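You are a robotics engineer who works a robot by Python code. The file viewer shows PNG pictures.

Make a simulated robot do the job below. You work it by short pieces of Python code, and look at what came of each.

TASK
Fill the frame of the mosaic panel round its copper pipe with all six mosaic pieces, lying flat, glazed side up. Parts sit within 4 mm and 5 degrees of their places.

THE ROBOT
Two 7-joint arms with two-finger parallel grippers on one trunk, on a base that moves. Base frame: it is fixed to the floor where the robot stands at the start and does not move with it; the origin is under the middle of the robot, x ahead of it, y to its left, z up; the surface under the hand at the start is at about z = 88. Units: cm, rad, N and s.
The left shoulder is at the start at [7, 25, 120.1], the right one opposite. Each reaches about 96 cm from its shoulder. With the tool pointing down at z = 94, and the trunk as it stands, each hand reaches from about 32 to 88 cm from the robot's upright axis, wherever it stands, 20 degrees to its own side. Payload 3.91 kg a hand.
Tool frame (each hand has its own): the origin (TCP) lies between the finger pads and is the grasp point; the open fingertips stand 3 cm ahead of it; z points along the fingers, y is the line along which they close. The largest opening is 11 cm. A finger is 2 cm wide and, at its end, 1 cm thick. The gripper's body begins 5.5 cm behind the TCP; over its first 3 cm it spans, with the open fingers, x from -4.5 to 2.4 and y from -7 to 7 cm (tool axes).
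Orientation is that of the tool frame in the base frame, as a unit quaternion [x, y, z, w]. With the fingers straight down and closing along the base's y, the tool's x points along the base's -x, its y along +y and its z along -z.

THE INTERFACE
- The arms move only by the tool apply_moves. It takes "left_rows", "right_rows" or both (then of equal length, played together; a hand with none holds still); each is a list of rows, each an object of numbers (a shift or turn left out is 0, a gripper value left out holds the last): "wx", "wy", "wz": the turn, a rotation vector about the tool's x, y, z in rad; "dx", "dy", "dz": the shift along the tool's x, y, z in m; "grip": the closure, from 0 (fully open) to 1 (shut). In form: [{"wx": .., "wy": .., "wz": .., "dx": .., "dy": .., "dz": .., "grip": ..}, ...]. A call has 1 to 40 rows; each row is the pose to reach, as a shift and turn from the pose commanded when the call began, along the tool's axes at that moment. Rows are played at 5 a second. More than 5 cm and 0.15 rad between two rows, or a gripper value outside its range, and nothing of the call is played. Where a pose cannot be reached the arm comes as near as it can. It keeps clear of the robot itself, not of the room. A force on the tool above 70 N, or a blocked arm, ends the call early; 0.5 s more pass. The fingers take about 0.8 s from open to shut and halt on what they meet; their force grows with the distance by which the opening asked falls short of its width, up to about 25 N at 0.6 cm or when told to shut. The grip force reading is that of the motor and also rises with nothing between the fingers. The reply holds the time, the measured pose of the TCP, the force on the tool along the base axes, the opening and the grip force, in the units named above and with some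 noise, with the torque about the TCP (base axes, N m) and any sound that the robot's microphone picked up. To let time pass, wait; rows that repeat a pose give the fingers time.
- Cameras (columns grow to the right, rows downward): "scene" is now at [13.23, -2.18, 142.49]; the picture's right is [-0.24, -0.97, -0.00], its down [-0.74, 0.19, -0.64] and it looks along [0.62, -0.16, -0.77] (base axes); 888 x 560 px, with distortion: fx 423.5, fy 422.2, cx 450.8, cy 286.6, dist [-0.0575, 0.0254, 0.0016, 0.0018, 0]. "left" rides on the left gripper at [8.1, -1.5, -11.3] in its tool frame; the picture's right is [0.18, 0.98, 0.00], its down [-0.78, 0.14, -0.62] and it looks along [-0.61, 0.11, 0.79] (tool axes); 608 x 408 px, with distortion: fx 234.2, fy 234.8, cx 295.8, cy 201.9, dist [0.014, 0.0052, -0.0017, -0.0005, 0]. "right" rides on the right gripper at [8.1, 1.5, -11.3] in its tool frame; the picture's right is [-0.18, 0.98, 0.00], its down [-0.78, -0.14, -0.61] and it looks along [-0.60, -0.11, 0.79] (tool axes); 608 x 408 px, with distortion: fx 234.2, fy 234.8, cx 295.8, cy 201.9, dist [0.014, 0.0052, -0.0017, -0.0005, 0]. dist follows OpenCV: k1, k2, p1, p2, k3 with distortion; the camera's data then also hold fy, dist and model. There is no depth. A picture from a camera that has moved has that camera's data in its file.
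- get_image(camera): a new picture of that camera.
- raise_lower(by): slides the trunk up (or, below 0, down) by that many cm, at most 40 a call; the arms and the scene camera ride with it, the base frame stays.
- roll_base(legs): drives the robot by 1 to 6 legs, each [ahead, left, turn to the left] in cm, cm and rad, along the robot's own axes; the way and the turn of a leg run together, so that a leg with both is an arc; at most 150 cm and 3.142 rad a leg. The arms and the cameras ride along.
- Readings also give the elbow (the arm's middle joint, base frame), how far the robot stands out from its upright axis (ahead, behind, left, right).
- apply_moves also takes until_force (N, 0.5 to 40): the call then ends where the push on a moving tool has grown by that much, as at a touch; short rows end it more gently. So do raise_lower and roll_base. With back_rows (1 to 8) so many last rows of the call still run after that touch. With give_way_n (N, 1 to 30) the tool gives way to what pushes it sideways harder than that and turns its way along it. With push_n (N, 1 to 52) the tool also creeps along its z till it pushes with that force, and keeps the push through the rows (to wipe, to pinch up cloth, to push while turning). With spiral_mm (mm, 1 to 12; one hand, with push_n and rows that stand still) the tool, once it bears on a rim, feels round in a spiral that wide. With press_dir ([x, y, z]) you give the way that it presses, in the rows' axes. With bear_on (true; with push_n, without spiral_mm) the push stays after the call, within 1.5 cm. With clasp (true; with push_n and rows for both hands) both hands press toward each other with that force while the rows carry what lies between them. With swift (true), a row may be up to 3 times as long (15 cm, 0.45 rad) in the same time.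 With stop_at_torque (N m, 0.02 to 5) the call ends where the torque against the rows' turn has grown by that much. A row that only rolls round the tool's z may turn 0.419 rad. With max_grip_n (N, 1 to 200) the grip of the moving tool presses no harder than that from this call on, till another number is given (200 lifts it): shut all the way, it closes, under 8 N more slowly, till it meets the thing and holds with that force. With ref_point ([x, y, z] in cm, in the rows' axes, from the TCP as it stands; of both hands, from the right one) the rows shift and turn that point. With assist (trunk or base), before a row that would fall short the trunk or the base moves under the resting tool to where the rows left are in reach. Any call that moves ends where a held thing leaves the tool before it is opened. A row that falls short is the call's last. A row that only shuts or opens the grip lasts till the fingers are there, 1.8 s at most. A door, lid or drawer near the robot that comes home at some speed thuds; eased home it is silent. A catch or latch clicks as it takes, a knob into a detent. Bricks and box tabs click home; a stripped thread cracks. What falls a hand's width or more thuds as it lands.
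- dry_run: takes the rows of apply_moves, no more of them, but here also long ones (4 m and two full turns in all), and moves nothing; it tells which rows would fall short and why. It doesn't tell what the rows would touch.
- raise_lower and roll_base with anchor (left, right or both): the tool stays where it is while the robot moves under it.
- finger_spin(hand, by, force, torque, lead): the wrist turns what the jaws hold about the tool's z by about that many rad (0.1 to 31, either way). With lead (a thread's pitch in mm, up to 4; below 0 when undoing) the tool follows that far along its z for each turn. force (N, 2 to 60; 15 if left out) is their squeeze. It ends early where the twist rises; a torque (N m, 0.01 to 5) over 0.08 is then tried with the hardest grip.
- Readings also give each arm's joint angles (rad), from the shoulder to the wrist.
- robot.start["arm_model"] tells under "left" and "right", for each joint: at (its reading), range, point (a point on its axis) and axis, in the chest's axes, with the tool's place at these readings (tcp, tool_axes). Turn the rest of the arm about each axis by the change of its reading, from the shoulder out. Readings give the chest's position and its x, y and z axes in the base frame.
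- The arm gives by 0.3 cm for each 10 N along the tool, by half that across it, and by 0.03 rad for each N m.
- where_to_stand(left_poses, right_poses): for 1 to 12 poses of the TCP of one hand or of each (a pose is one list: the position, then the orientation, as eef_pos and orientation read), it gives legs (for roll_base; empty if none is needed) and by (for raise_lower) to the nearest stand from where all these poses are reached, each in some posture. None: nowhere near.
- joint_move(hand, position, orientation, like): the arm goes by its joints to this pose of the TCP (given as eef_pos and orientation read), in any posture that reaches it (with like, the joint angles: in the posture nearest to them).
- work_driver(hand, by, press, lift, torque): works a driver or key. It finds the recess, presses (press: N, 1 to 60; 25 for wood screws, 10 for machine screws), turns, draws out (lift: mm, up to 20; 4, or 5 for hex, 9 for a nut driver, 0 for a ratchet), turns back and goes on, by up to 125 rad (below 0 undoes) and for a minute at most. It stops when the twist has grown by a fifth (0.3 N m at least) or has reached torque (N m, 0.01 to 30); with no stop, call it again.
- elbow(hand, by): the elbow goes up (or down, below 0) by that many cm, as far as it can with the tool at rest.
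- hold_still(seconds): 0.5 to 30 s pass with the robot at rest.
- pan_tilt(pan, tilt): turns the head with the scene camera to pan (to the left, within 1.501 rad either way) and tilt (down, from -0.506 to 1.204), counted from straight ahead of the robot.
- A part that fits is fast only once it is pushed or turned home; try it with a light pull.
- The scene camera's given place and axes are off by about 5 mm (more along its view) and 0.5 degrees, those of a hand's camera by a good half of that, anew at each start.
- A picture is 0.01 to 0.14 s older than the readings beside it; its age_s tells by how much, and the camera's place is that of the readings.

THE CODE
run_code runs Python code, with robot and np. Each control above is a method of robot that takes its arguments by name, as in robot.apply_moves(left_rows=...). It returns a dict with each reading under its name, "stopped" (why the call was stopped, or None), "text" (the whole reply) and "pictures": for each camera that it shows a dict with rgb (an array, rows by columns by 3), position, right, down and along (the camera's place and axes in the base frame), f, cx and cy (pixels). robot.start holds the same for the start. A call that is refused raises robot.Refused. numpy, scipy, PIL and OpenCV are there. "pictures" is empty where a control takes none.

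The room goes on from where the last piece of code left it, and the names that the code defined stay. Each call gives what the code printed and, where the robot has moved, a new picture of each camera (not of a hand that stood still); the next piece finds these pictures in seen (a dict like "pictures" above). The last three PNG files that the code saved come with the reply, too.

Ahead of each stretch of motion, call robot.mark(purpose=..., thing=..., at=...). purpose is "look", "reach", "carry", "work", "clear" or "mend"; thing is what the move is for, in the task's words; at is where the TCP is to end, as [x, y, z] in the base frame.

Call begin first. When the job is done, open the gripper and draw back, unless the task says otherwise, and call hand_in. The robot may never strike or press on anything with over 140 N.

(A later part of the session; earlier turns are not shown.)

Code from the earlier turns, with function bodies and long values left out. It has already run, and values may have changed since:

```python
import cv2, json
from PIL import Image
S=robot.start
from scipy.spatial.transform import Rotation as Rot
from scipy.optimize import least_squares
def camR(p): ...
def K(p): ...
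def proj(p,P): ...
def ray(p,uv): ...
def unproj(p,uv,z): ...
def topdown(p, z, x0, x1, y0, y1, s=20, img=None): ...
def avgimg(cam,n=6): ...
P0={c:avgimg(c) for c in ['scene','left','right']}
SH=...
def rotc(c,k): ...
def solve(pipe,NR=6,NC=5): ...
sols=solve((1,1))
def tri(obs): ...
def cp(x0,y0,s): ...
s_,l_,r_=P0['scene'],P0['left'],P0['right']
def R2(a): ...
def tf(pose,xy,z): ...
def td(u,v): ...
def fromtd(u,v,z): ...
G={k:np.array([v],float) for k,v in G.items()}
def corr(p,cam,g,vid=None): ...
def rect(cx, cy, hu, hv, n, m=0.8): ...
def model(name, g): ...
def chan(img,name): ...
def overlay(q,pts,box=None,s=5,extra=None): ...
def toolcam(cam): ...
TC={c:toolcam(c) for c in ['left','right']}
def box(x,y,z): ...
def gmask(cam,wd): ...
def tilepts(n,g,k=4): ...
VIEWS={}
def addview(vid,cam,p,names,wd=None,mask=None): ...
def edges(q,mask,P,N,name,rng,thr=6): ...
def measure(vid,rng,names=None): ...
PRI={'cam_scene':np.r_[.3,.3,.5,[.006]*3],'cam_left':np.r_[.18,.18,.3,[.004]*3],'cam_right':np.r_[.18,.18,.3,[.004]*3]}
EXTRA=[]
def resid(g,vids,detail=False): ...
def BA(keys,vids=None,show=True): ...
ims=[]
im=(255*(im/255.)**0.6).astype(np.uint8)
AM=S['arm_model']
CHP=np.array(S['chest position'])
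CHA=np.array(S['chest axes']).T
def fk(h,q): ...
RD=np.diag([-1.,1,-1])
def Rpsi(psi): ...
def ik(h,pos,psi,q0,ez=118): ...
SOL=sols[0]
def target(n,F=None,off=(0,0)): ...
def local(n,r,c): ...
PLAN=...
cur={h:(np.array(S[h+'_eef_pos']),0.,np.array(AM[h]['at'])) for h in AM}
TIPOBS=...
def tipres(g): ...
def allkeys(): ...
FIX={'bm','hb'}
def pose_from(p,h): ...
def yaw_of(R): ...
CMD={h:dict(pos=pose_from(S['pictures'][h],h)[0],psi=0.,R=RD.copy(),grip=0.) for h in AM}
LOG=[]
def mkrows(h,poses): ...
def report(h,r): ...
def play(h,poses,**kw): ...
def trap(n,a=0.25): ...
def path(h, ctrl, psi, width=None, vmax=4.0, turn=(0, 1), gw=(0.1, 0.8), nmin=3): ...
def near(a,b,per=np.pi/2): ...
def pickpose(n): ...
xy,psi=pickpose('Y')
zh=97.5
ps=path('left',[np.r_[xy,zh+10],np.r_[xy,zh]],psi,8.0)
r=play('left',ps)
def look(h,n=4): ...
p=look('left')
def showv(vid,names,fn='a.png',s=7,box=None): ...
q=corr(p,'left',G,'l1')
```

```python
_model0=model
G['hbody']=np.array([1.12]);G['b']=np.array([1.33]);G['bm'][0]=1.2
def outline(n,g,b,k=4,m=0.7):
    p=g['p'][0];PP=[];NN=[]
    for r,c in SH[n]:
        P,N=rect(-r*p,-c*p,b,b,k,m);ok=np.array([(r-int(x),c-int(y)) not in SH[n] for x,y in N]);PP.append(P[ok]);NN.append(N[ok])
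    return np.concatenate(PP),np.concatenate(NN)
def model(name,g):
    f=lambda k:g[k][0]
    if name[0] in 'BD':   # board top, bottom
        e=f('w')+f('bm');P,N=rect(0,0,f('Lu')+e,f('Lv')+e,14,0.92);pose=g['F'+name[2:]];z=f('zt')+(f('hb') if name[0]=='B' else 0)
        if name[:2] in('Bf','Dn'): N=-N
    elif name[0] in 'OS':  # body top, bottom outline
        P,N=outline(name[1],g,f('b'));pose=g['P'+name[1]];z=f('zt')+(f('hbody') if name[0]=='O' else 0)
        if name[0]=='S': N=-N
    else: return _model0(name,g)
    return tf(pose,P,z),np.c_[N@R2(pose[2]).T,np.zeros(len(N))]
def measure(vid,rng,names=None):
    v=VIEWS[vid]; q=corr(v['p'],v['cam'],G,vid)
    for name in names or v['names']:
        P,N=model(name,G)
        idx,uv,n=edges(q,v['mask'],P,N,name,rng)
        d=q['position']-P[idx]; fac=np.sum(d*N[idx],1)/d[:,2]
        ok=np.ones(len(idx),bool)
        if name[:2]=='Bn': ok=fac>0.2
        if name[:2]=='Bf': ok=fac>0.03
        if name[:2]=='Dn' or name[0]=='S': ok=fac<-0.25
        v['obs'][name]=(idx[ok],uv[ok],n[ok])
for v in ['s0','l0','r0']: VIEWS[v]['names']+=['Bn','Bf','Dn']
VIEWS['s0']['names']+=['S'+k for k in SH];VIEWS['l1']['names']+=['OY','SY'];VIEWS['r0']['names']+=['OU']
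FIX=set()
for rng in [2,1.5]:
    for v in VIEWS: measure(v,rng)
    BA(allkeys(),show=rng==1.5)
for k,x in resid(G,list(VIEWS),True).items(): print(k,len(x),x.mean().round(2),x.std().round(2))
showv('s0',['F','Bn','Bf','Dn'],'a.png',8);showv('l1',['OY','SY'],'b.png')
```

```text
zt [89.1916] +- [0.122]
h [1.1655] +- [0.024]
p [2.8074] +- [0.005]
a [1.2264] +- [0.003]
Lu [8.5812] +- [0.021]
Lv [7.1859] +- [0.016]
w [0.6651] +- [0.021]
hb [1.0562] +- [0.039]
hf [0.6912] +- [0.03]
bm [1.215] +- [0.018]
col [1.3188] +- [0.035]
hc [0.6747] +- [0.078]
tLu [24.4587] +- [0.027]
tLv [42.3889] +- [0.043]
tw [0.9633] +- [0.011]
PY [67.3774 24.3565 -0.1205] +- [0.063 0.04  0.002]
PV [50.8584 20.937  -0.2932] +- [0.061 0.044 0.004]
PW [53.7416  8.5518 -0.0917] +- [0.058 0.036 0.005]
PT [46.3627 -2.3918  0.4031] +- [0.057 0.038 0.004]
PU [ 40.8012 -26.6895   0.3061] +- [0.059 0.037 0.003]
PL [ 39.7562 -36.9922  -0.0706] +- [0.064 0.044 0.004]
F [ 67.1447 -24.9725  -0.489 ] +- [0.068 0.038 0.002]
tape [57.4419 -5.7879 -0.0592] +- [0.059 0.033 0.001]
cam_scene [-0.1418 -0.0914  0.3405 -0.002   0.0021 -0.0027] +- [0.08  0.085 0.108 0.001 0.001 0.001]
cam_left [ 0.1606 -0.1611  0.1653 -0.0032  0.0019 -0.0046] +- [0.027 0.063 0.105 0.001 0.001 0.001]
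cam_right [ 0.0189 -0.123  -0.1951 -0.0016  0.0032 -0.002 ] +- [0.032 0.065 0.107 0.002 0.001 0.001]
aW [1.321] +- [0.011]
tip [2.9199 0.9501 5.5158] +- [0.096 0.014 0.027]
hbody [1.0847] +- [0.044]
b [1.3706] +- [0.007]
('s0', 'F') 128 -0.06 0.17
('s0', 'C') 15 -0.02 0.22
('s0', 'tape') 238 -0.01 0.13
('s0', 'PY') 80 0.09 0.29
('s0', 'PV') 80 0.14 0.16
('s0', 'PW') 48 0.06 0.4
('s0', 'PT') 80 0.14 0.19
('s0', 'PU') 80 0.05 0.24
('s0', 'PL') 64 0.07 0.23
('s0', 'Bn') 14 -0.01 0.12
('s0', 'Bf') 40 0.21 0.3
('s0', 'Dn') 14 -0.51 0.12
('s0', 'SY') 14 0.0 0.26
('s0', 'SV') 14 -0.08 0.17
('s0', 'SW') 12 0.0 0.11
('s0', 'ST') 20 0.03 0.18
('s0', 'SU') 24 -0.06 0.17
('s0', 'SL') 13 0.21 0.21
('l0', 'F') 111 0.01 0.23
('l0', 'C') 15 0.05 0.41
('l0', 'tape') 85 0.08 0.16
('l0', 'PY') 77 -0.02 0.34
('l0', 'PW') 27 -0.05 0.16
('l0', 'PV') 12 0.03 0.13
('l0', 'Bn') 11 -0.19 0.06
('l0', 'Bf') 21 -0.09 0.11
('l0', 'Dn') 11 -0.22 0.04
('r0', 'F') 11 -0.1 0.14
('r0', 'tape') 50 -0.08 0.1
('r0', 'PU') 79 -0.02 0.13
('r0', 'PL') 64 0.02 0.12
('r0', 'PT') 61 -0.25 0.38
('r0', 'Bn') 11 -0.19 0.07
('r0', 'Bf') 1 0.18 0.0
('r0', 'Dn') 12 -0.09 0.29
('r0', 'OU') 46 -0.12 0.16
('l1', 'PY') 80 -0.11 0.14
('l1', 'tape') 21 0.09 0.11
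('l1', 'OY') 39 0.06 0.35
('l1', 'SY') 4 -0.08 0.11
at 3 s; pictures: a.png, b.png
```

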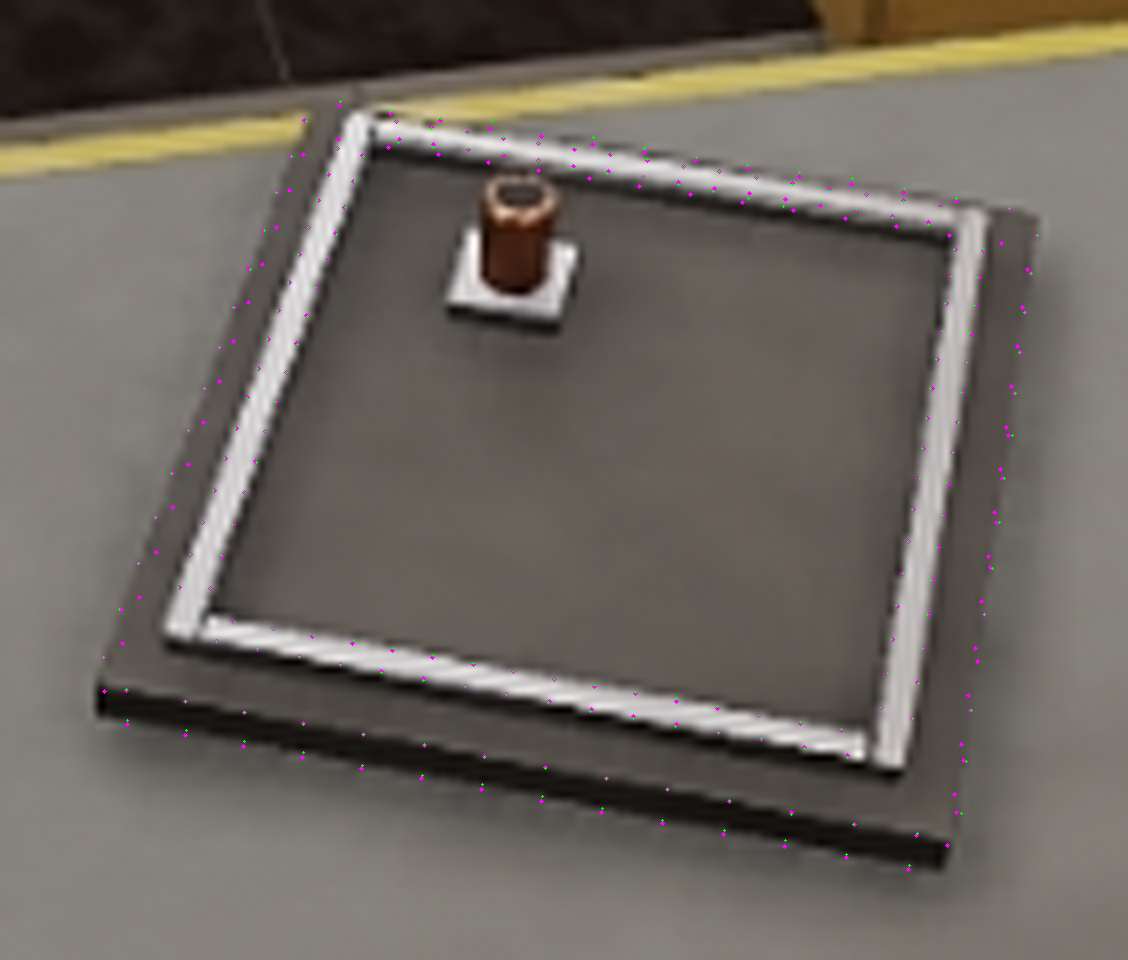

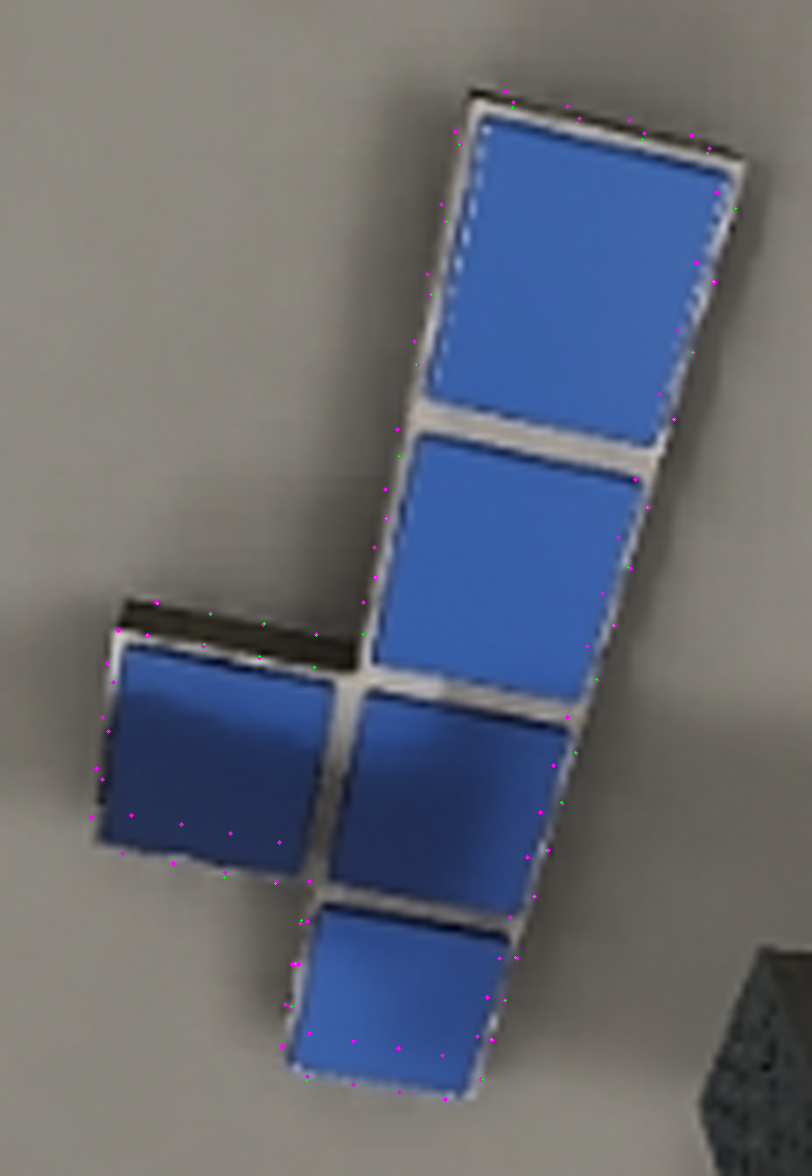

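```python
xy,psi=pickpose('Y');zg=92.55
ps=path('left',[np.r_[xy,95],np.r_[xy,zg]],psi,7.0,vmax=1.6)
r=play('left',ps)
p=look('left');addview('l2','left',p,['PY','OY','SY','tape'],7)
for rng in [3,1.5]:
    measure('l2',rng); BA(['v_l2'],['l2'],show=2*(rng==1.5))
pos,R=pose_from(p,'left');print('tip over table',pos[2]+G['v_l2'][2]-G['tip'][0]-G['zt'][0], 'xy err',pos[:2]-xy)
if abs(pos[2]-92.58)<0.13 and np.linalg.norm(pos[:2]-xy)<0.3:
    r=play('left',[(CMD['left']['pos'],psi,1.0)])
    p=look('left');pY0=p
```

```text
t=4.7 stop=None pos=[64.27, 23.35, 92.7] F=[-0.5, 0.2, -0.1] T=[-0.04, 0.04, 0.02] w=7.04 gf=0.0
  q=[1.41, 0.716, -1.546, 1.559, 1.45, -1.485, 0.728] elbow=[38.1, 49.52, 115.23] chest=[0.49, -0.09, 120.1] base=[0.0, -0.04, -0.002]
campos [64.3  23.3  92.52] cmd [64.42 23.3  92.55] roterr [-0.0034  0.0009  0.0035]
v_l2 [-0.076  -0.0196  0.1318  0.0013  0.     -0.0002] +- [0.014 0.013 0.016 0.001 0.001 0.001]
tip over table 0.5413019534671406 xy err [-0.12179625 -0.00460264]
t=5.7 stop=None pos=[64.33, 23.15, 92.7] F=[0.1, 0.4, 0.6] T=[-0.01, 0.0, -0.01] w=5.39 gf=25.1
  q=[1.41, 0.71, -1.548, 1.557, 1.45, -1.489, 0.73] elbow=[38.16, 49.81, 115.04] chest=[0.5, -0.09, 120.1] base=[0.0, -0.04, -0.002]
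campos [64.59 23.24 92.61] cmd [64.42 23.3  92.55] roterr [-0.0008  0.0008  0.0041]
at 6 s; pictures: scene, left
```

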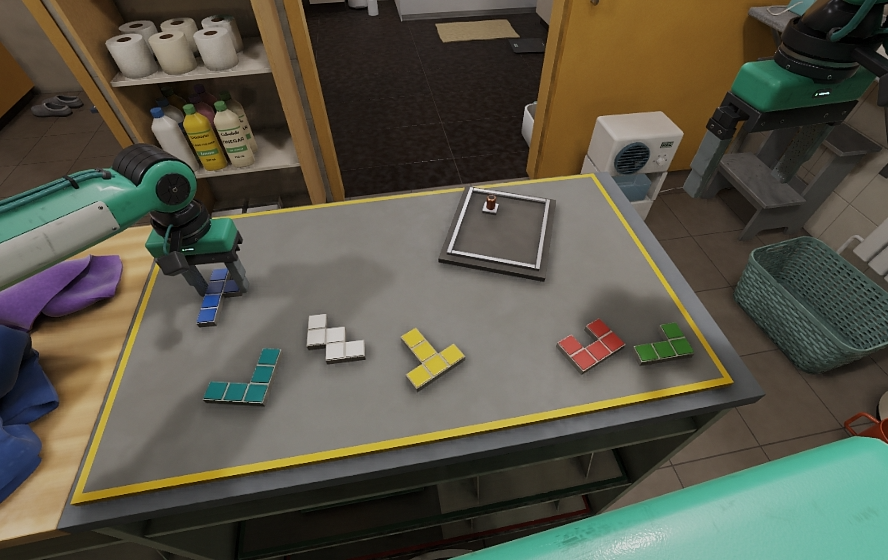

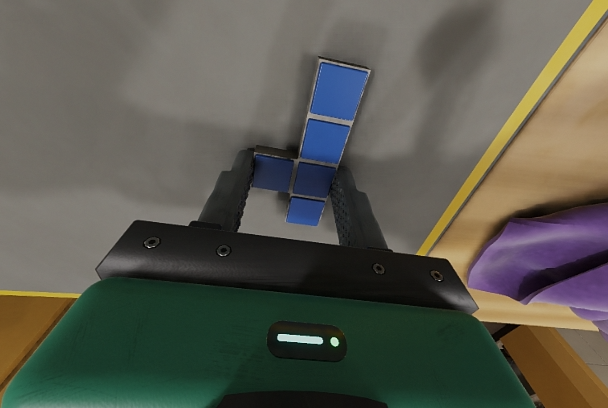

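```python
import inspect
VPRI=np.r_[[.06]*3,[.0015]*3]
def BA(keys,vids=None,show=True):
    vids=vids or list(VIEWS); x0=np.concatenate([G[k] for k in keys]); sp=np.cumsum([len(G[k]) for k in keys])[:-1]
    def un(x): g=dict(G); g.update(zip(keys,np.split(x,sp))); return g
    def pri(g,x):
        o=[]
        for k in keys:
            if k in PRI: o.append(g[k]/PRI[k])
            if k[:2]=='v_': o.append(g[k]/VPRI)
        return np.concatenate(o+[np.atleast_1d(e(g)) for e in EXTRA]+[(x-x0)*0.3])
    own=np.concatenate([[k]*len(G[k]) for k in keys]);x=x0.copy()
    for it in range(4):
        g=un(x);rv=[resid(g,[v]) for v in vids];off=np.r_[0,np.cumsum([len(a) for a in rv])];r=np.concatenate(rv);rp=pri(g,x)
        J=np.zeros((len(r),len(x)));Jp=np.zeros((len(rp),len(x)))
        for j in range(len(x)):
            xx=x.copy();xx[j]+=1e-5;gg=un(xx);Jp[:,j]=(pri(gg,xx)-rp)/1e-5
            if own[j][:2]=='v_':
                if own[j][2:] in vids:
                    i=vids.index(own[j][2:]);J[off[i]:off[i+1],j]=(resid(gg,[vids[i]])-rv[i])/1e-5
            else: J[:,j]=(resid(gg,vids)-r)/1e-5
        d=np.zeros(len(x))
        for k in range(6):
            w=1/(1+(r+J@d)**2) if (it or k) else np.ones(len(r))
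            H=J.T@(J*w[:,None])+Jp.T@Jp; d=-np.linalg.solve(H,J.T@(w*r)+Jp.T@rp)
        x=x+d
        if np.abs(d).max()<2e-3: break
    G.update(un(x)); sd=np.split(np.sqrt(np.diag(np.linalg.inv(H))),sp)
    if show:
        for k,s in zip(keys,sd):
            if (k in show) if isinstance(show,list) else (k[:2]!='v_' or show==2): print(k,G[k].round(4),'+-',s.round(3))
def look(h,n=4):
    p=avgimg(h,n); pos,R=pose_from(p,h); r=LOG[-1][1]
    R=Rot.concatenate([Rot.from_matrix(R),Rot.from_quat(r[h+'_orientation'])]).mean().as_matrix(); pos=(pos+np.array(r[h+'_eef_pos']))/2
    p['position']=pos+R@TC[h]['position']
    for k in ['right','down','along']: p[k]=R@TC[h][k]
    print('mean pos',pos.round(2),'cmd',CMD[h]['pos'].round(2),'roterr',Rot.from_matrix(R@CMD[h]['R'].T).as_rotvec().round(4))
    return p
# piece pose in the level hand frame (tool frame turned by RD): x,y,z(bottom),rx,ry,yaw about the grasp point
def heldpts(n,x,P,z):
    g0=local(n,*PLAN[n][1]); Rm=Rot.from_rotvec([x[3],x[4],0]).as_matrix()@Rot.from_euler('z',x[5]).as_matrix()
    return (np.c_[P-g0,np.full(len(P),z)]@Rm.T+x[:3])@RD,Rm
def inhand(n,p,wd,x0=None,fn=None,tp=0.02):
    h=PLAN[n][0];q=corr(TC[h],h,G);q['rgb']=p['rgb'];m=gmask(h,wd+0.5)
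    x=np.r_[0,0,-3.45,0,0,near(0,G['P'+n][2]-np.radians(PLAN[n][2]))] if x0 is None else x0.copy()
    P,N=tilepts(n,G,8)
    for rng in [4,2,1.5]:
        X,Rm=heldpts(n,x,P,G['h'][0]);N3=np.c_[N,np.zeros(len(N))]@Rm.T@RD
        idx,uv,nn=edges(q,m,X,N3,'P'+n,rng)
        f=lambda x:np.r_[np.sum((proj(q,heldpts(n,x,P[idx],G['h'][0])[0])-uv)*nn,1)/0.5,x[3:5]/tp]
        s=least_squares(f,x,loss='soft_l1');x=s.x
    print('in hand',n,x.round(4),'n',len(idx),'rms',(s.fun[:-2].std()/2).round(2),'+-',np.sqrt(np.diag(np.linalg.inv(s.jac.T@s.jac))).round(3))
    if fn: Image.fromarray(overlay(q,heldpts(n,x,P,G['h'][0])[0],None,5,uv)).save(fn)
    return x
def heldmask(n,x):
    h=PLAN[n][0];q=corr(TC[h],h,G);m=np.zeros((408,608),np.uint8);p=G['p'][0]
    for r,c in SH[n]:
        P=np.array([[a,b] for a in(-1,1) for b in(-1,1)])*p/2+[-r*p,-c*p]
        cv2.fillConvexPoly(m,cv2.convexHull(proj(q,np.r_[heldpts(n,x,P,0)[0],heldpts(n,x,P,1.2)[0]]).round().astype(np.int32)),1)
    return cv2.dilate(m,np.ones((7,7),np.uint8))
for v in VIEWS: measure(v,1.5)
BA(allkeys(),show=2)
HX={'Y':inhand('Y',pY0,5.4,fn='a.png')}
from scipy.optimize import minimize
CELL={c:n for n in SOL for c in SOL[n][3]};CELL[1,1]='o'
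def gaps(off):
    p=G['p'][0];out={}
    hs=lambda n:1.31 if n=='o' else 1.35
    o=lambda n:off.get(n,np.zeros(2))
    for (r,c),n in CELL.items():
        for ax,nb in [(0,(r+1,c)),(1,(r,c+1))]:
            if nb in CELL and CELL[nb]!=n: m=CELL[nb];out[ax,n,m]=p-hs(n)-hs(m)+o(n)[ax]-o(m)[ax]
        if r==0: out[0,'f',n]=G['Lu'][0]-2.5*p-hs(n)-o(n)[0]
        if r==5: out[0,n,'f']=G['Lu'][0]-2.5*p-hs(n)+o(n)[0]
        if c==0: out[1,'f',n]=G['Lv'][0]-2*p-hs(n)-o(n)[1]
        if c==4: out[1,n,'f']=G['Lv'][0]-2*p-hs(n)+o(n)[1]
    return out
s=minimize(lambda x:np.log(np.exp(-np.array(list(gaps(dict(zip(SH,x.reshape(6,2)))).values()))/0.03).sum()),np.zeros(12))
OFF=dict(zip(SH,s.x.reshape(6,2).round(3)));print(OFF);print({k:round(float(v),2) for k,v in gaps(OFF).items()})
```

```text
zt [89.0805] +- [0.124]
h [1.1844] +- [0.021]
p [2.8079] +- [0.005]
a [1.2321] +- [0.003]
Lu [8.5859] +- [0.022]
Lv [7.1929] +- [0.017]
w [0.6669] +- [0.021]
hb [1.0687] +- [0.038]
hf [0.6931] +- [0.03]
bm [1.2159] +- [0.018]
col [1.3219] +- [0.035]
hc [0.6762] +- [0.076]
tLu [24.4931] +- [0.033]
tLv [42.4542] +- [0.053]
tw [0.9581] +- [0.01]
PY [67.4324 24.3958 -0.1206] +- [0.068 0.047 0.002]
PV [50.8925 20.9646 -0.2937] +- [0.065 0.051 0.004]
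PW [53.7796  8.5625 -0.0921] +- [0.062 0.043 0.005]
PT [46.3839 -2.3932  0.4035] +- [0.061 0.046 0.004]
PU [ 40.8101 -26.7101   0.3064] +- [0.068 0.052 0.003]
PL [ 39.7614 -37.0248  -0.0708] +- [0.075 0.062 0.004]
F [ 67.1946 -25.0013  -0.4891] +- [0.076 0.051 0.002]
tape [57.493  -5.7772 -0.0594] +- [0.064 0.042 0.001]
cam_scene [-0.1228 -0.0671  0.3524 -0.0021  0.0018 -0.0023] +- [0.099 0.099 0.126 0.002 0.002 0.002]
cam_left [ 0.1511 -0.1468  0.1787 -0.0025  0.0025 -0.0041] +- [0.029 0.064 0.106 0.002 0.001 0.001]
cam_right [ 0.0265 -0.1283 -0.176  -0.0019  0.0026 -0.0026] +- [0.036 0.066 0.108 0.002 0.002 0.002]
aW [1.3236] +- [0.011]
v_s0 [ 0.0063  0.0035 -0.0022 -0.0001  0.0002  0.    ] +- [0.059 0.059 0.059 0.001 0.001 0.001]
v_l0 [ 0.062  -0.0625 -0.0211 -0.0004 -0.0008 -0.0004] +- [0.045 0.043 0.04  0.001 0.001 0.001]
v_r0 [-0.02   -0.0031 -0.0256  0.0008 -0.0001 -0.0009] +- [0.055 0.055 0.051 0.001 0.001 0.001]
tip [2.9149 0.9488 5.5099] +- [0.096 0.014 0.028]
v_l1 [ 0.0103  0.0522 -0.0549 -0.0004 -0.0001  0.0008] +- [0.042 0.042 0.039 0.001 0.001 0.001]
hbody [1.0946] +- [0.031]
b [1.3633] +- [0.005]
v_l2 [-0.0588  0.0099  0.1039  0.0006  0.0002  0.0001] +- [0.041 0.041 0.039 0.001 0.001 0.001]
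in hand Y [ 0.1969 -0.0098 -3.5416  0.0108 -0.0028 -0.0048] n 135 rms 0.19 +- [0.014 0.011 0.022 0.008 0.006 0.002]
{'Y': array([-0.08 , -0.023]), 'V': array([0.061, 0.079]), 'W': array([-0.013,  0.036]), 'T': array([-0.042, -0.08 ]), 'U': array([-0.011, -0.018]), 'L': array([ 0.053, -0.069])}
{(0, 'V', 'W'): 0.18, (1, 'V', 'W'): 0.15, (1, 'f', 'V'): 0.15, (1, 'V', 'o'): 0.23, (0, 'f', 'V'): 0.16, (0, 'V', 'o'): 0.21, (0, 'V', 'U'): 0.18, (1, 'V', 'L'): 0.26, (0, 'L', 'T'): 0.2, (1, 'L', 'f'): 0.16, (0, 'f', 'L'): 0.16, (0, 'L', 'U'): 0.17, (0, 'U', 'T'): 0.14, (1, 'U', 'T'): 0.17, (1, 'U', 'L'): 0.16, (0, 'U', 'W'): 0.11, (0, 'W', 'U'): 0.11, (1, 'W', 'U'): 0.16, (0, 'W', 'Y'): 0.17, (1, 'f', 'W'): 0.19, (1, 'W', 'Y'): 0.17, (0, 'T', 'Y'): 0.15, (0, 'T', 'f'): 0.17, (1, 'T', 'f'): 0.15, (0, 'Y', 'f'): 0.14, (1, 'f', 'Y'): 0.25, (1, 'Y', 'T'): 0.16, (0, 'o', 'W'): 0.16, (1, 'o', 'U'): 0.17}
at 6 s; pictures: a.png
```

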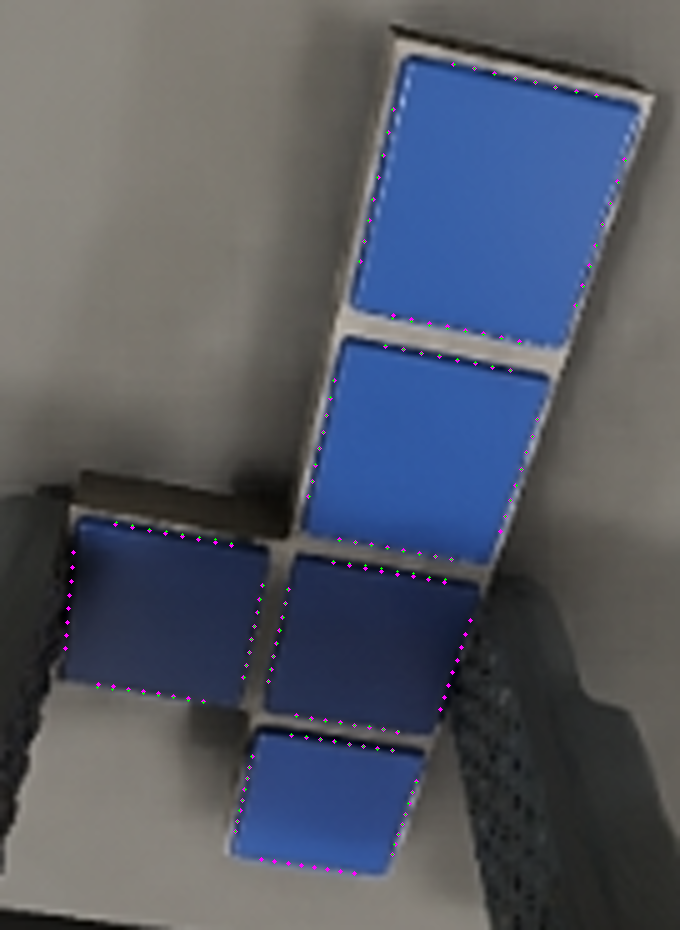

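```python
def placepose(n,x=None,off=None):
    x=HX[n] if x is None else x; T=target(n,off=OFF[n] if off is None else off)
    psi=near(T[2]-x[5],np.radians(PLAN[n][3]),2*np.pi)
    xy=tf(T,local(n,*PLAN[n][1]),0)[:2]-R2(psi)@x[:2]
    return xy,psi,G['zt'][0]+G['hb'][0]-x[2]
xy,psi,zp=placepose('Y');print(xy,np.degrees(psi),zp)
c=CMD['left']['pos']
ps=path('left',[c+[0,0,6],c+[0,0,9],np.r_[xy,zp+8],np.r_[xy,zp+6],np.r_[xy,zp+1.5]],psi,vmax=3.5,turn=(0.15,0.9))
print(len(ps),robot.dry_run(left_rows=mkrows('left',ps))['text'])
robot.mark(purpose='carry',thing='blue mosaic piece',at=[float(xy[0]),float(xy[1]),float(zp)])
r=play('left',ps)
p=look('left');HX['Y']=inhand('Y',p,5.4,HX['Y'])
addview('l3','left',p,['F','C','Bn','Bf','tape'],5.4,heldmask('Y',HX['Y']))
for rng in [4,2]:
    measure('l3',rng); BA(['v_l3'],['l3'],show=False)
measure('l3',1.5);BA(allkeys(),show=2)
showv('l3',['F','C','Bn','Bf'],s=3)
```

```text
[ 63.37460889 -20.03653842] 62.25291026876383 93.69081847491476
18 every row is in reach
t=9.8 stop=None pos=[63.43, -20.05, 95.11] F=[-0.1, -0.1, -1.4] T=[0.01, -0.06, -0.01] w=5.39 gf=25.1
  q=[1.459, -0.267, -1.546, 0.843, 1.454, -1.536, 2.194] elbow=[44.92, 12.44, 115.95] chest=[0.4, -0.28, 120.01] base=[0.0, -0.04, -0.002]
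mean pos [ 63.38 -20.09  95.11] cmd [ 63.37 -20.04  95.19] roterr [-0.0017  0.0001 -0.0038]
in hand Y [ 0.1889 -0.0131 -3.5301  0.0086 -0.0031 -0.0061] n 129 rms 0.24 +- [0.015 0.014 0.024 0.009 0.006 0.002]
zt [89.1368] +- [0.113]
h [1.1894] +- [0.02]
p [2.8058] +- [0.005]
a [1.2312] +- [0.003]
Lu [8.588] +- [0.018]
Lv [7.195] +- [0.015]
w [0.6419] +- [0.016]
hb [1.0849] +- [0.035]
hf [0.7311] +- [0.021]
bm [1.223] +- [0.015]
col [1.3144] +- [0.02]
hc [0.6974] +- [0.041]
tLu [24.4726] +- [0.029]
tLv [42.431] +- [0.047]
tw [0.9572] +- [0.009]
PY [67.3691 24.385  -0.1206] +- [0.056 0.046 0.002]
PV [50.8399 20.9593 -0.2943] +- [0.057 0.05  0.004]
PW [53.7179  8.5654 -0.0921] +- [0.05  0.042 0.005]
PT [46.3268 -2.3802  0.403 ] +- [0.051 0.044 0.004]
PU [ 40.7501 -26.6816   0.3062] +- [0.057 0.047 0.003]
PL [ 39.7004 -36.9902  -0.0709] +- [0.063 0.055 0.004]
F [ 67.0878 -24.9666  -0.4903] +- [0.052 0.041 0.002]
tape [57.4274 -5.7638 -0.0597] +- [0.049 0.038 0.001]
cam_scene [-0.1352 -0.0639  0.3069 -0.0023  0.002  -0.0021] +- [0.098 0.098 0.123 0.002 0.002 0.002]
cam_left [ 0.1377 -0.1661  0.1028 -0.0037  0.0031 -0.0038] +- [0.027 0.062 0.097 0.001 0.001 0.001]
cam_right [ 0.0316 -0.1294 -0.2349 -0.0019  0.0024 -0.0026] +- [0.037 0.066 0.103 0.002 0.002 0.002]
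aW [1.3228] +- [0.011]
v_s0 [ 0.006   0.0041 -0.0017 -0.0001  0.0002  0.    ] +- [0.059 0.059 0.059 0.001 0.001 0.001]
v_l0 [ 0.0359 -0.0428 -0.0415 -0.0009 -0.0002 -0.0011] +- [0.042 0.041 0.037 0.001 0.001 0.001]
v_r0 [-0.0347  0.0198 -0.0308  0.001   0.0001 -0.0008] +- [0.052 0.052 0.051 0.001 0.001 0.001]
tip [2.9288 0.9538 5.5328] +- [0.096 0.014 0.024]
v_l1 [ 0.0021  0.0474 -0.0642 -0.0004  0.0002  0.0006] +- [0.041 0.041 0.036 0.001 0.001 0.001]
hbody [1.0988] +- [0.03]
b [1.3618] +- [0.005]
v_l2 [-0.0615  0.0097  0.0968  0.0006  0.0006 -0.0002] +- [0.041 0.041 0.036 0.001 0.001 0.001]
v_l3 [ 0.0525 -0.0383  0.0414  0.0011 -0.0003  0.001 ] +- [0.045 0.048 0.037 0.001 0.001 0.001]
at 10 s; pictures: scene, left, a.png
```

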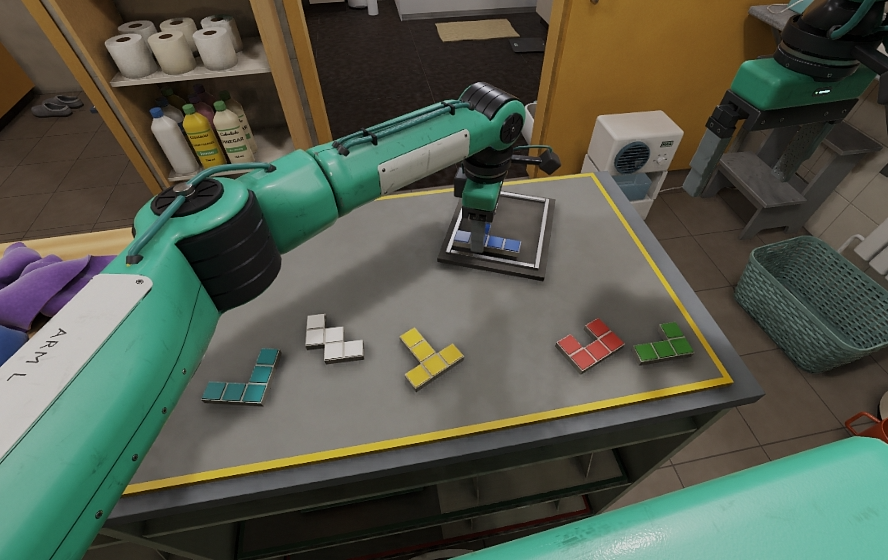

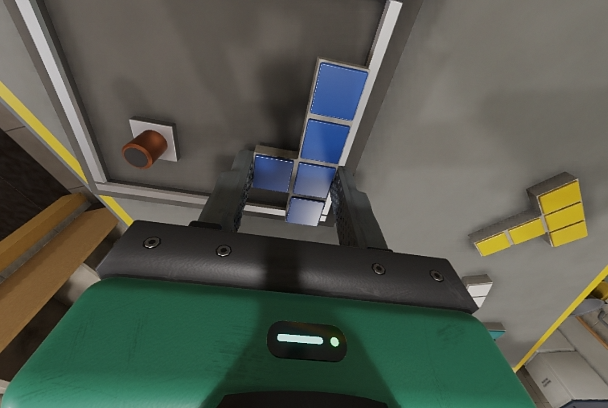

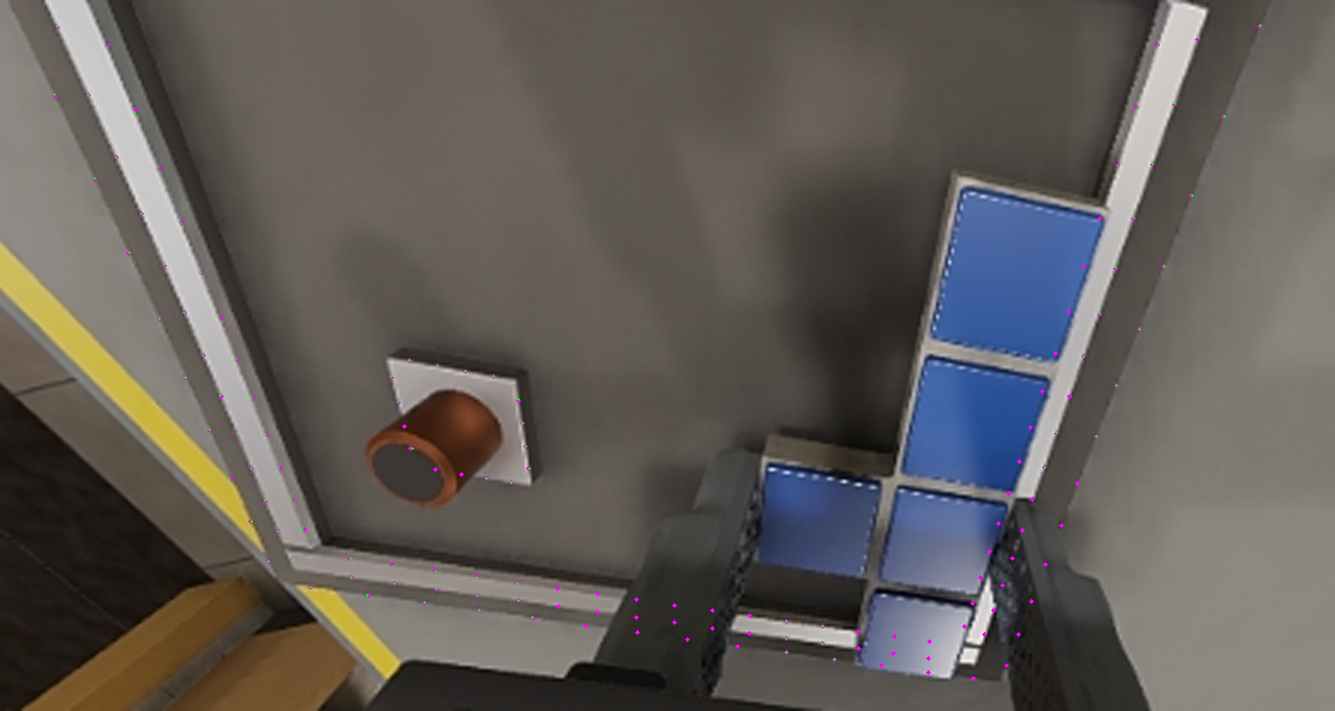

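```python
def vispose(vid):
    v=VIEWS[vid];h=v['cam'];q=corr(v['p'],h,G,vid);t=corr(TC[h],h,G)
    R=camR(q).T@camR(t);U,_,Vt=np.linalg.svd(R);R=U@Vt
    return q['position']-R@t['position'],R
def aim(n,vid,off=None):
    h=PLAN[n][0];pos,R=vispose(vid);xy,psi,zp=placepose(n,off=off)
    gp=pos+R@(RD@HX[n][:3]); want=np.r_[xy+R2(psi)@HX[n][:2],G['zt'][0]+G['hb'][0]]
    d=want-gp;dpsi=near(psi-yaw_of(R),0,2*np.pi)
    print('vis pos',pos.round(2),'tilt',Rot.from_matrix(R@CMD[h]['R'].T).as_rotvec().round(4),'need',d.round(3),'in frame',(R2(-G['F'][2])@d[:2]).round(3),'dpsi',round(dpsi,4),'tip over rail',round(pos[2]-G['tip'][0]-G['zt'][0]-G['hb'][0]-G['hf'][0],2))
    return d,dpsi
d,dpsi=aim('Y','l3')
c=CMD['left'];p0=c['pos'].copy();psi=c['psi']+dpsi
zs=[-.25,-.5,-.7,-.9,-1.05,-1.18,-1.28,d[2]]
assert np.linalg.norm(d[:2])<0.4 and -1.55<d[2]<-1.28
r=play('left',[(p0+np.r_[d[:2],z],psi,None) for z in zs],until_force=4)
p=look('left');HX['Y']=inhand('Y',p,5.4,HX['Y'])
def track(vid,h,p,names,wd,mask=None):
    addview(vid,h,p,names,wd,mask)
    for rng in [4,2,1.5]:
        measure(vid,rng); BA(['v_'+vid],[vid],show=False)
    print({k[1]:(len(x),round(float(np.median(np.abs(x))),2)) for k,x in resid(G,[vid],True).items()},G['v_'+vid].round(3))
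track('l4','left',p,['F','C','Bn','Bf','tape'],5.4,heldmask('Y',HX['Y']));aim('Y','l4')
showv('l4',['F','C'],s=3)
```

```text
vis pos [ 63.43 -20.12  95.16] tilt [-0.0005 -0.0002 -0.0028] need [-0.154  0.127 -1.407] in frame [-0.196  0.039] dpsi 0.003 tip over rail 1.28
t=12.1 stop=stopped in row 8 (left hand): the force on the tool changed by as much as was asked; the commanded pose now lies on the row's line, as far along as the tool got pos=[63.22, -20.02, 94.08] F=[1.8, -0.3, -2.1] T=[-0.07, -0.06, -0.11] w=5.39 gf=24.8
  q=[1.443, -0.262, -1.55, 0.855, 1.44, -1.525, 2.208] elbow=[44.87, 12.96, 115.06] chest=[0.43, -0.29, 120.01] base=[0.0, -0.04, -0.002]
t: 12.1
left_eef_pos: [63.22, -20.02, 94.08]
left_orientation: [-0.518, 0.856, -0.001, 0.0]
left_contact_force: [1.8, -0.3, -2.1]
left_ft_torque: [-0.07, -0.06, -0.11]
left_gripper_width: 5.39
left_grasp_force: 24.8
left_joint angles: [1.443, -0.262, -1.55, 0.855, 1.44, -1.525, 2.208]
left_elbow: [44.87, 12.96, 115.06]
right_eef_pos: [43.56, -43.12, 116.47]
right_orientation: [-0.001, 1.0, 0.0, -0.001]
right_contact_force: [-0.4, -0.1, -0.2]
right_ft_torque: [0.02, -0.01, 0.04]
right_gripper_width: 10.99
right_grasp_force: 0.0
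right_joint angles: [1.407, 1.354, -0.923, 2.054, -1.365, 2.016, -2.409]
right_elbow: [17.22, -63.77, 119.54]
left joints allow a turn about the tool's z of: [5.061, -0.873]
trunk travel left (down, up): [-63.5, 30.5]
robot x, y, heading: [0.0, -0.04, -0.002]
stands out: [69.3, 29.0, 32.0, 71.9]
chest position: [0.43, -0.29, 120.01]
chest axes: [[1.0, 0.0, -0.004], [0.0, 1.0, 0.0027], [0.004, -0.0027, 1.0]]
head pan, tilt: [-0.246, 0.871]
stopped in row 8 (left hand): the force on the tool changed by as much as was asked; the commanded pose now lies on the row's line, as far along as the tool got
mean pos [ 63.16 -20.01  94.1 ] cmd [ 63.22 -19.91  93.78] roterr [-0.0015 -0.0005  0.0006]
in hand Y [ 0.1378 -0.0312 -3.4612  0.0038 -0.0021 -0.0055] n 129 rms 0.25 +- [0.015 0.014 0.022 0.008 0.006 0.002]
{'F': (43, 0.11), 'C': (12, 0.1), 'Bf': (14, 0.19), 'tape': (11, 0.11)} [ 0.082 -0.032 -0.011  0.001 -0.     0.001]
vis pos [ 63.23 -20.03  94.09] tilt [-0.0005 -0.0006  0.0012] need [ 0.049  0.088 -0.409] in frame [0.002 0.101] dpsi -0.0046 tip over rail 0.21
at 12 s; pictures: scene, left, a.png
```

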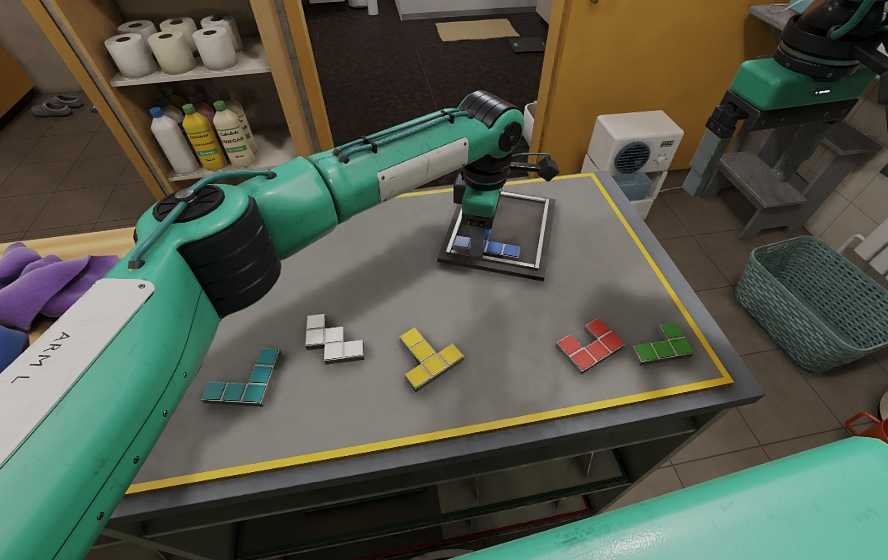

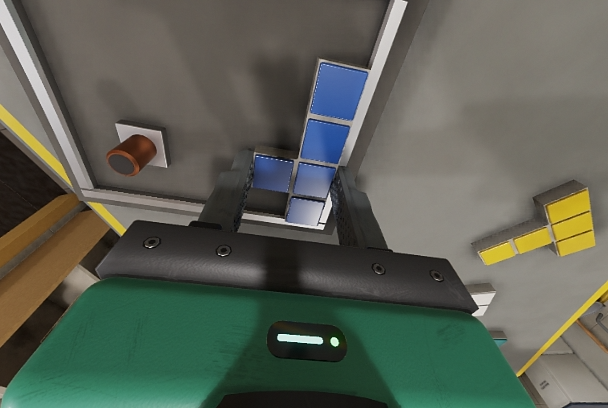

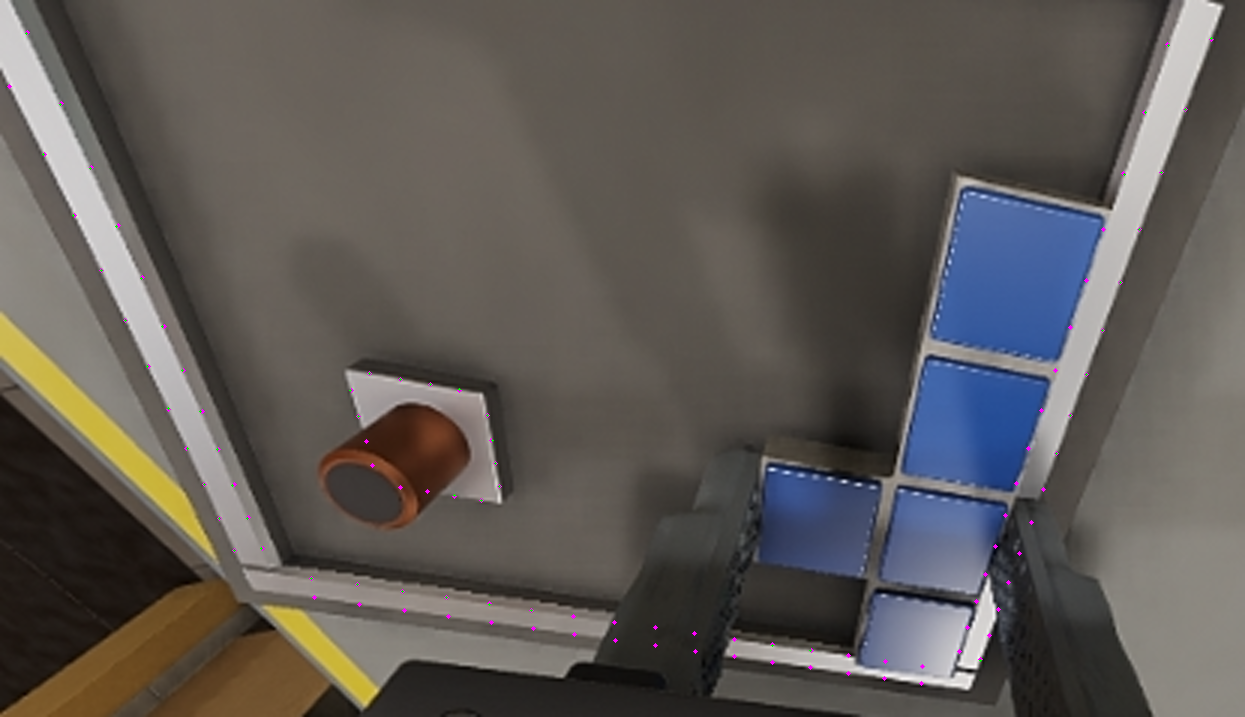

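```python
def frameview(vid,z,u0=-10,u1=10,v0=-9,v1=9,s=55,F=None):
    v=VIEWS[vid];q=corr(v['p'],v['cam'],G,vid)
    us=u1-(np.arange(int((u1-u0)*s))+.5)/s; vs=v1-(np.arange(int((v1-v0)*s))+.5)/s
    U,V=np.meshgrid(us,vs,indexing='ij');uv=proj(q,tf(G['F'] if F is None else F,np.stack([U,V],-1),z)).astype(np.float32)
    return cv2.remap(q['rgb'],uv[...,0],uv[...,1],cv2.INTER_CUBIC),us,vs
zb=G['zt'][0]+G['hb'][0]
im,us,vs=frameview('l4',zb+G['hf'][0],-10,-4,-9,9,80)
im2,_,_=frameview('l4',zb+.36+1.1,-10,-4,-9,9,80)
Image.fromarray(np.r_[im,im2]).save('a.png')
for I,v in[(im,-6.5),(im2,-3),(im2,0)]:
    pr=I[:,np.abs(vs-v)<.4].mean(1);print(v,[(round(us[i],2),int(pr[i,0])) for i in range(330,440,4)])
a=VIEWS['l3']['p']['rgb'][0:240,230:420];b=VIEWS['l4']['p']['rgb'][0:240,230:420]
Image.fromarray(cv2.resize(np.concatenate([a,b],1),None,fx=4,fy=4,interpolation=cv2.INTER_CUBIC)).save('b.png')
ps_=avgimg('scene',4)
Image.fromarray(cv2.resize(np.concatenate([ps_['rgb'][180:290,430:570],s_['rgb'][180:290,430:570]],1),None,fx=6,fy=6,interpolation=cv2.INTER_CUBIC)).save('c.png')
```

```text
-6.5 [(np.float64(-8.13), 67), (np.float64(-8.18), 63), (np.float64(-8.23), 62), (np.float64(-8.28), 57), (np.float64(-8.33), 45), (np.float64(-8.38), 53), (np.float64(-8.43), 109), (np.float64(-8.48), 126), (np.float64(-8.53), 120), (np.float64(-8.58), 123), (np.float64(-8.63), 191), (np.float64(-8.68), 214), (np.float64(-8.73), 206), (np.float64(-8.78), 206), (np.float64(-8.83), 206), (np.float64(-8.88), 205), (np.float64(-8.93), 205), (np.float64(-8.98), 205), (np.float64(-9.03), 204), (np.float64(-9.08), 203), (np.float64(-9.13), 206), (np.float64(-9.18), 213), (np.float64(-9.23), 129), (np.float64(-9.28), 58), (np.float64(-9.33), 65), (np.float64(-9.38), 67), (np.float64(-9.43), 68),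 (np.float64(-9.48), 68)]
-3 [(np.float64(-8.13), 65), (np.float64(-8.18), 66), (np.float64(-8.23), 68), (np.float64(-8.28), 59), (np.float64(-8.33), 71), (np.float64(-8.38), 139), (np.float64(-8.43), 182), (np.float64(-8.48), 186), (np.float64(-8.53), 183), (np.float64(-8.58), 184), (np.float64(-8.63), 184), (np.float64(-8.68), 184), (np.float64(-8.73), 185), (np.float64(-8.78), 185), (np.float64(-8.83), 185), (np.float64(-8.88), 191), (np.float64(-8.93), 191), (np.float64(-8.98), 118), (np.float64(-9.03), 70), (np.float64(-9.08), 77), (np.float64(-9.13), 80), (np.float64(-9.18), 80), (np.float64(-9.23), 81), (np.float64(-9.28), 81), (np.float64(-9.33), 82), (np.float64(-9.38), 83), (np.float64(-9.43), 83), (np.float64(-9.48), 84)]
0 [(np.float64(-8.13), 35), (np.float64(-8.18), 35), (np.float64(-8.23), 37), (np.float64(-8.28), 36), (np.float64(-8.33), 50), (np.float64(-8.38), 105), (np.float64(-8.43), 141), (np.float64(-8.48), 144), (np.float64(-8.53), 147), (np.float64(-8.58), 150), (np.float64(-8.63), 154), (np.float64(-8.68), 158), (np.float64(-8.73), 163), (np.float64(-8.78), 169), (np.float64(-8.83), 173), (np.float64(-8.88), 182), (np.float64(-8.93), 181), (np.float64(-8.98), 122), (np.float64(-9.03), 70), (np.float64(-9.08), 69), (np.float64(-9.13), 74), (np.float64(-9.18), 75), (np.float64(-9.23), 76), (np.float64(-9.28), 76), (np.float64(-9.33), 77), (np.float64(-9.38), 78), (np.float64(-9.43), 79), (np.float64(-9.48), 80)]
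at 12 s; pictures: a.png, b.png, c.png
```

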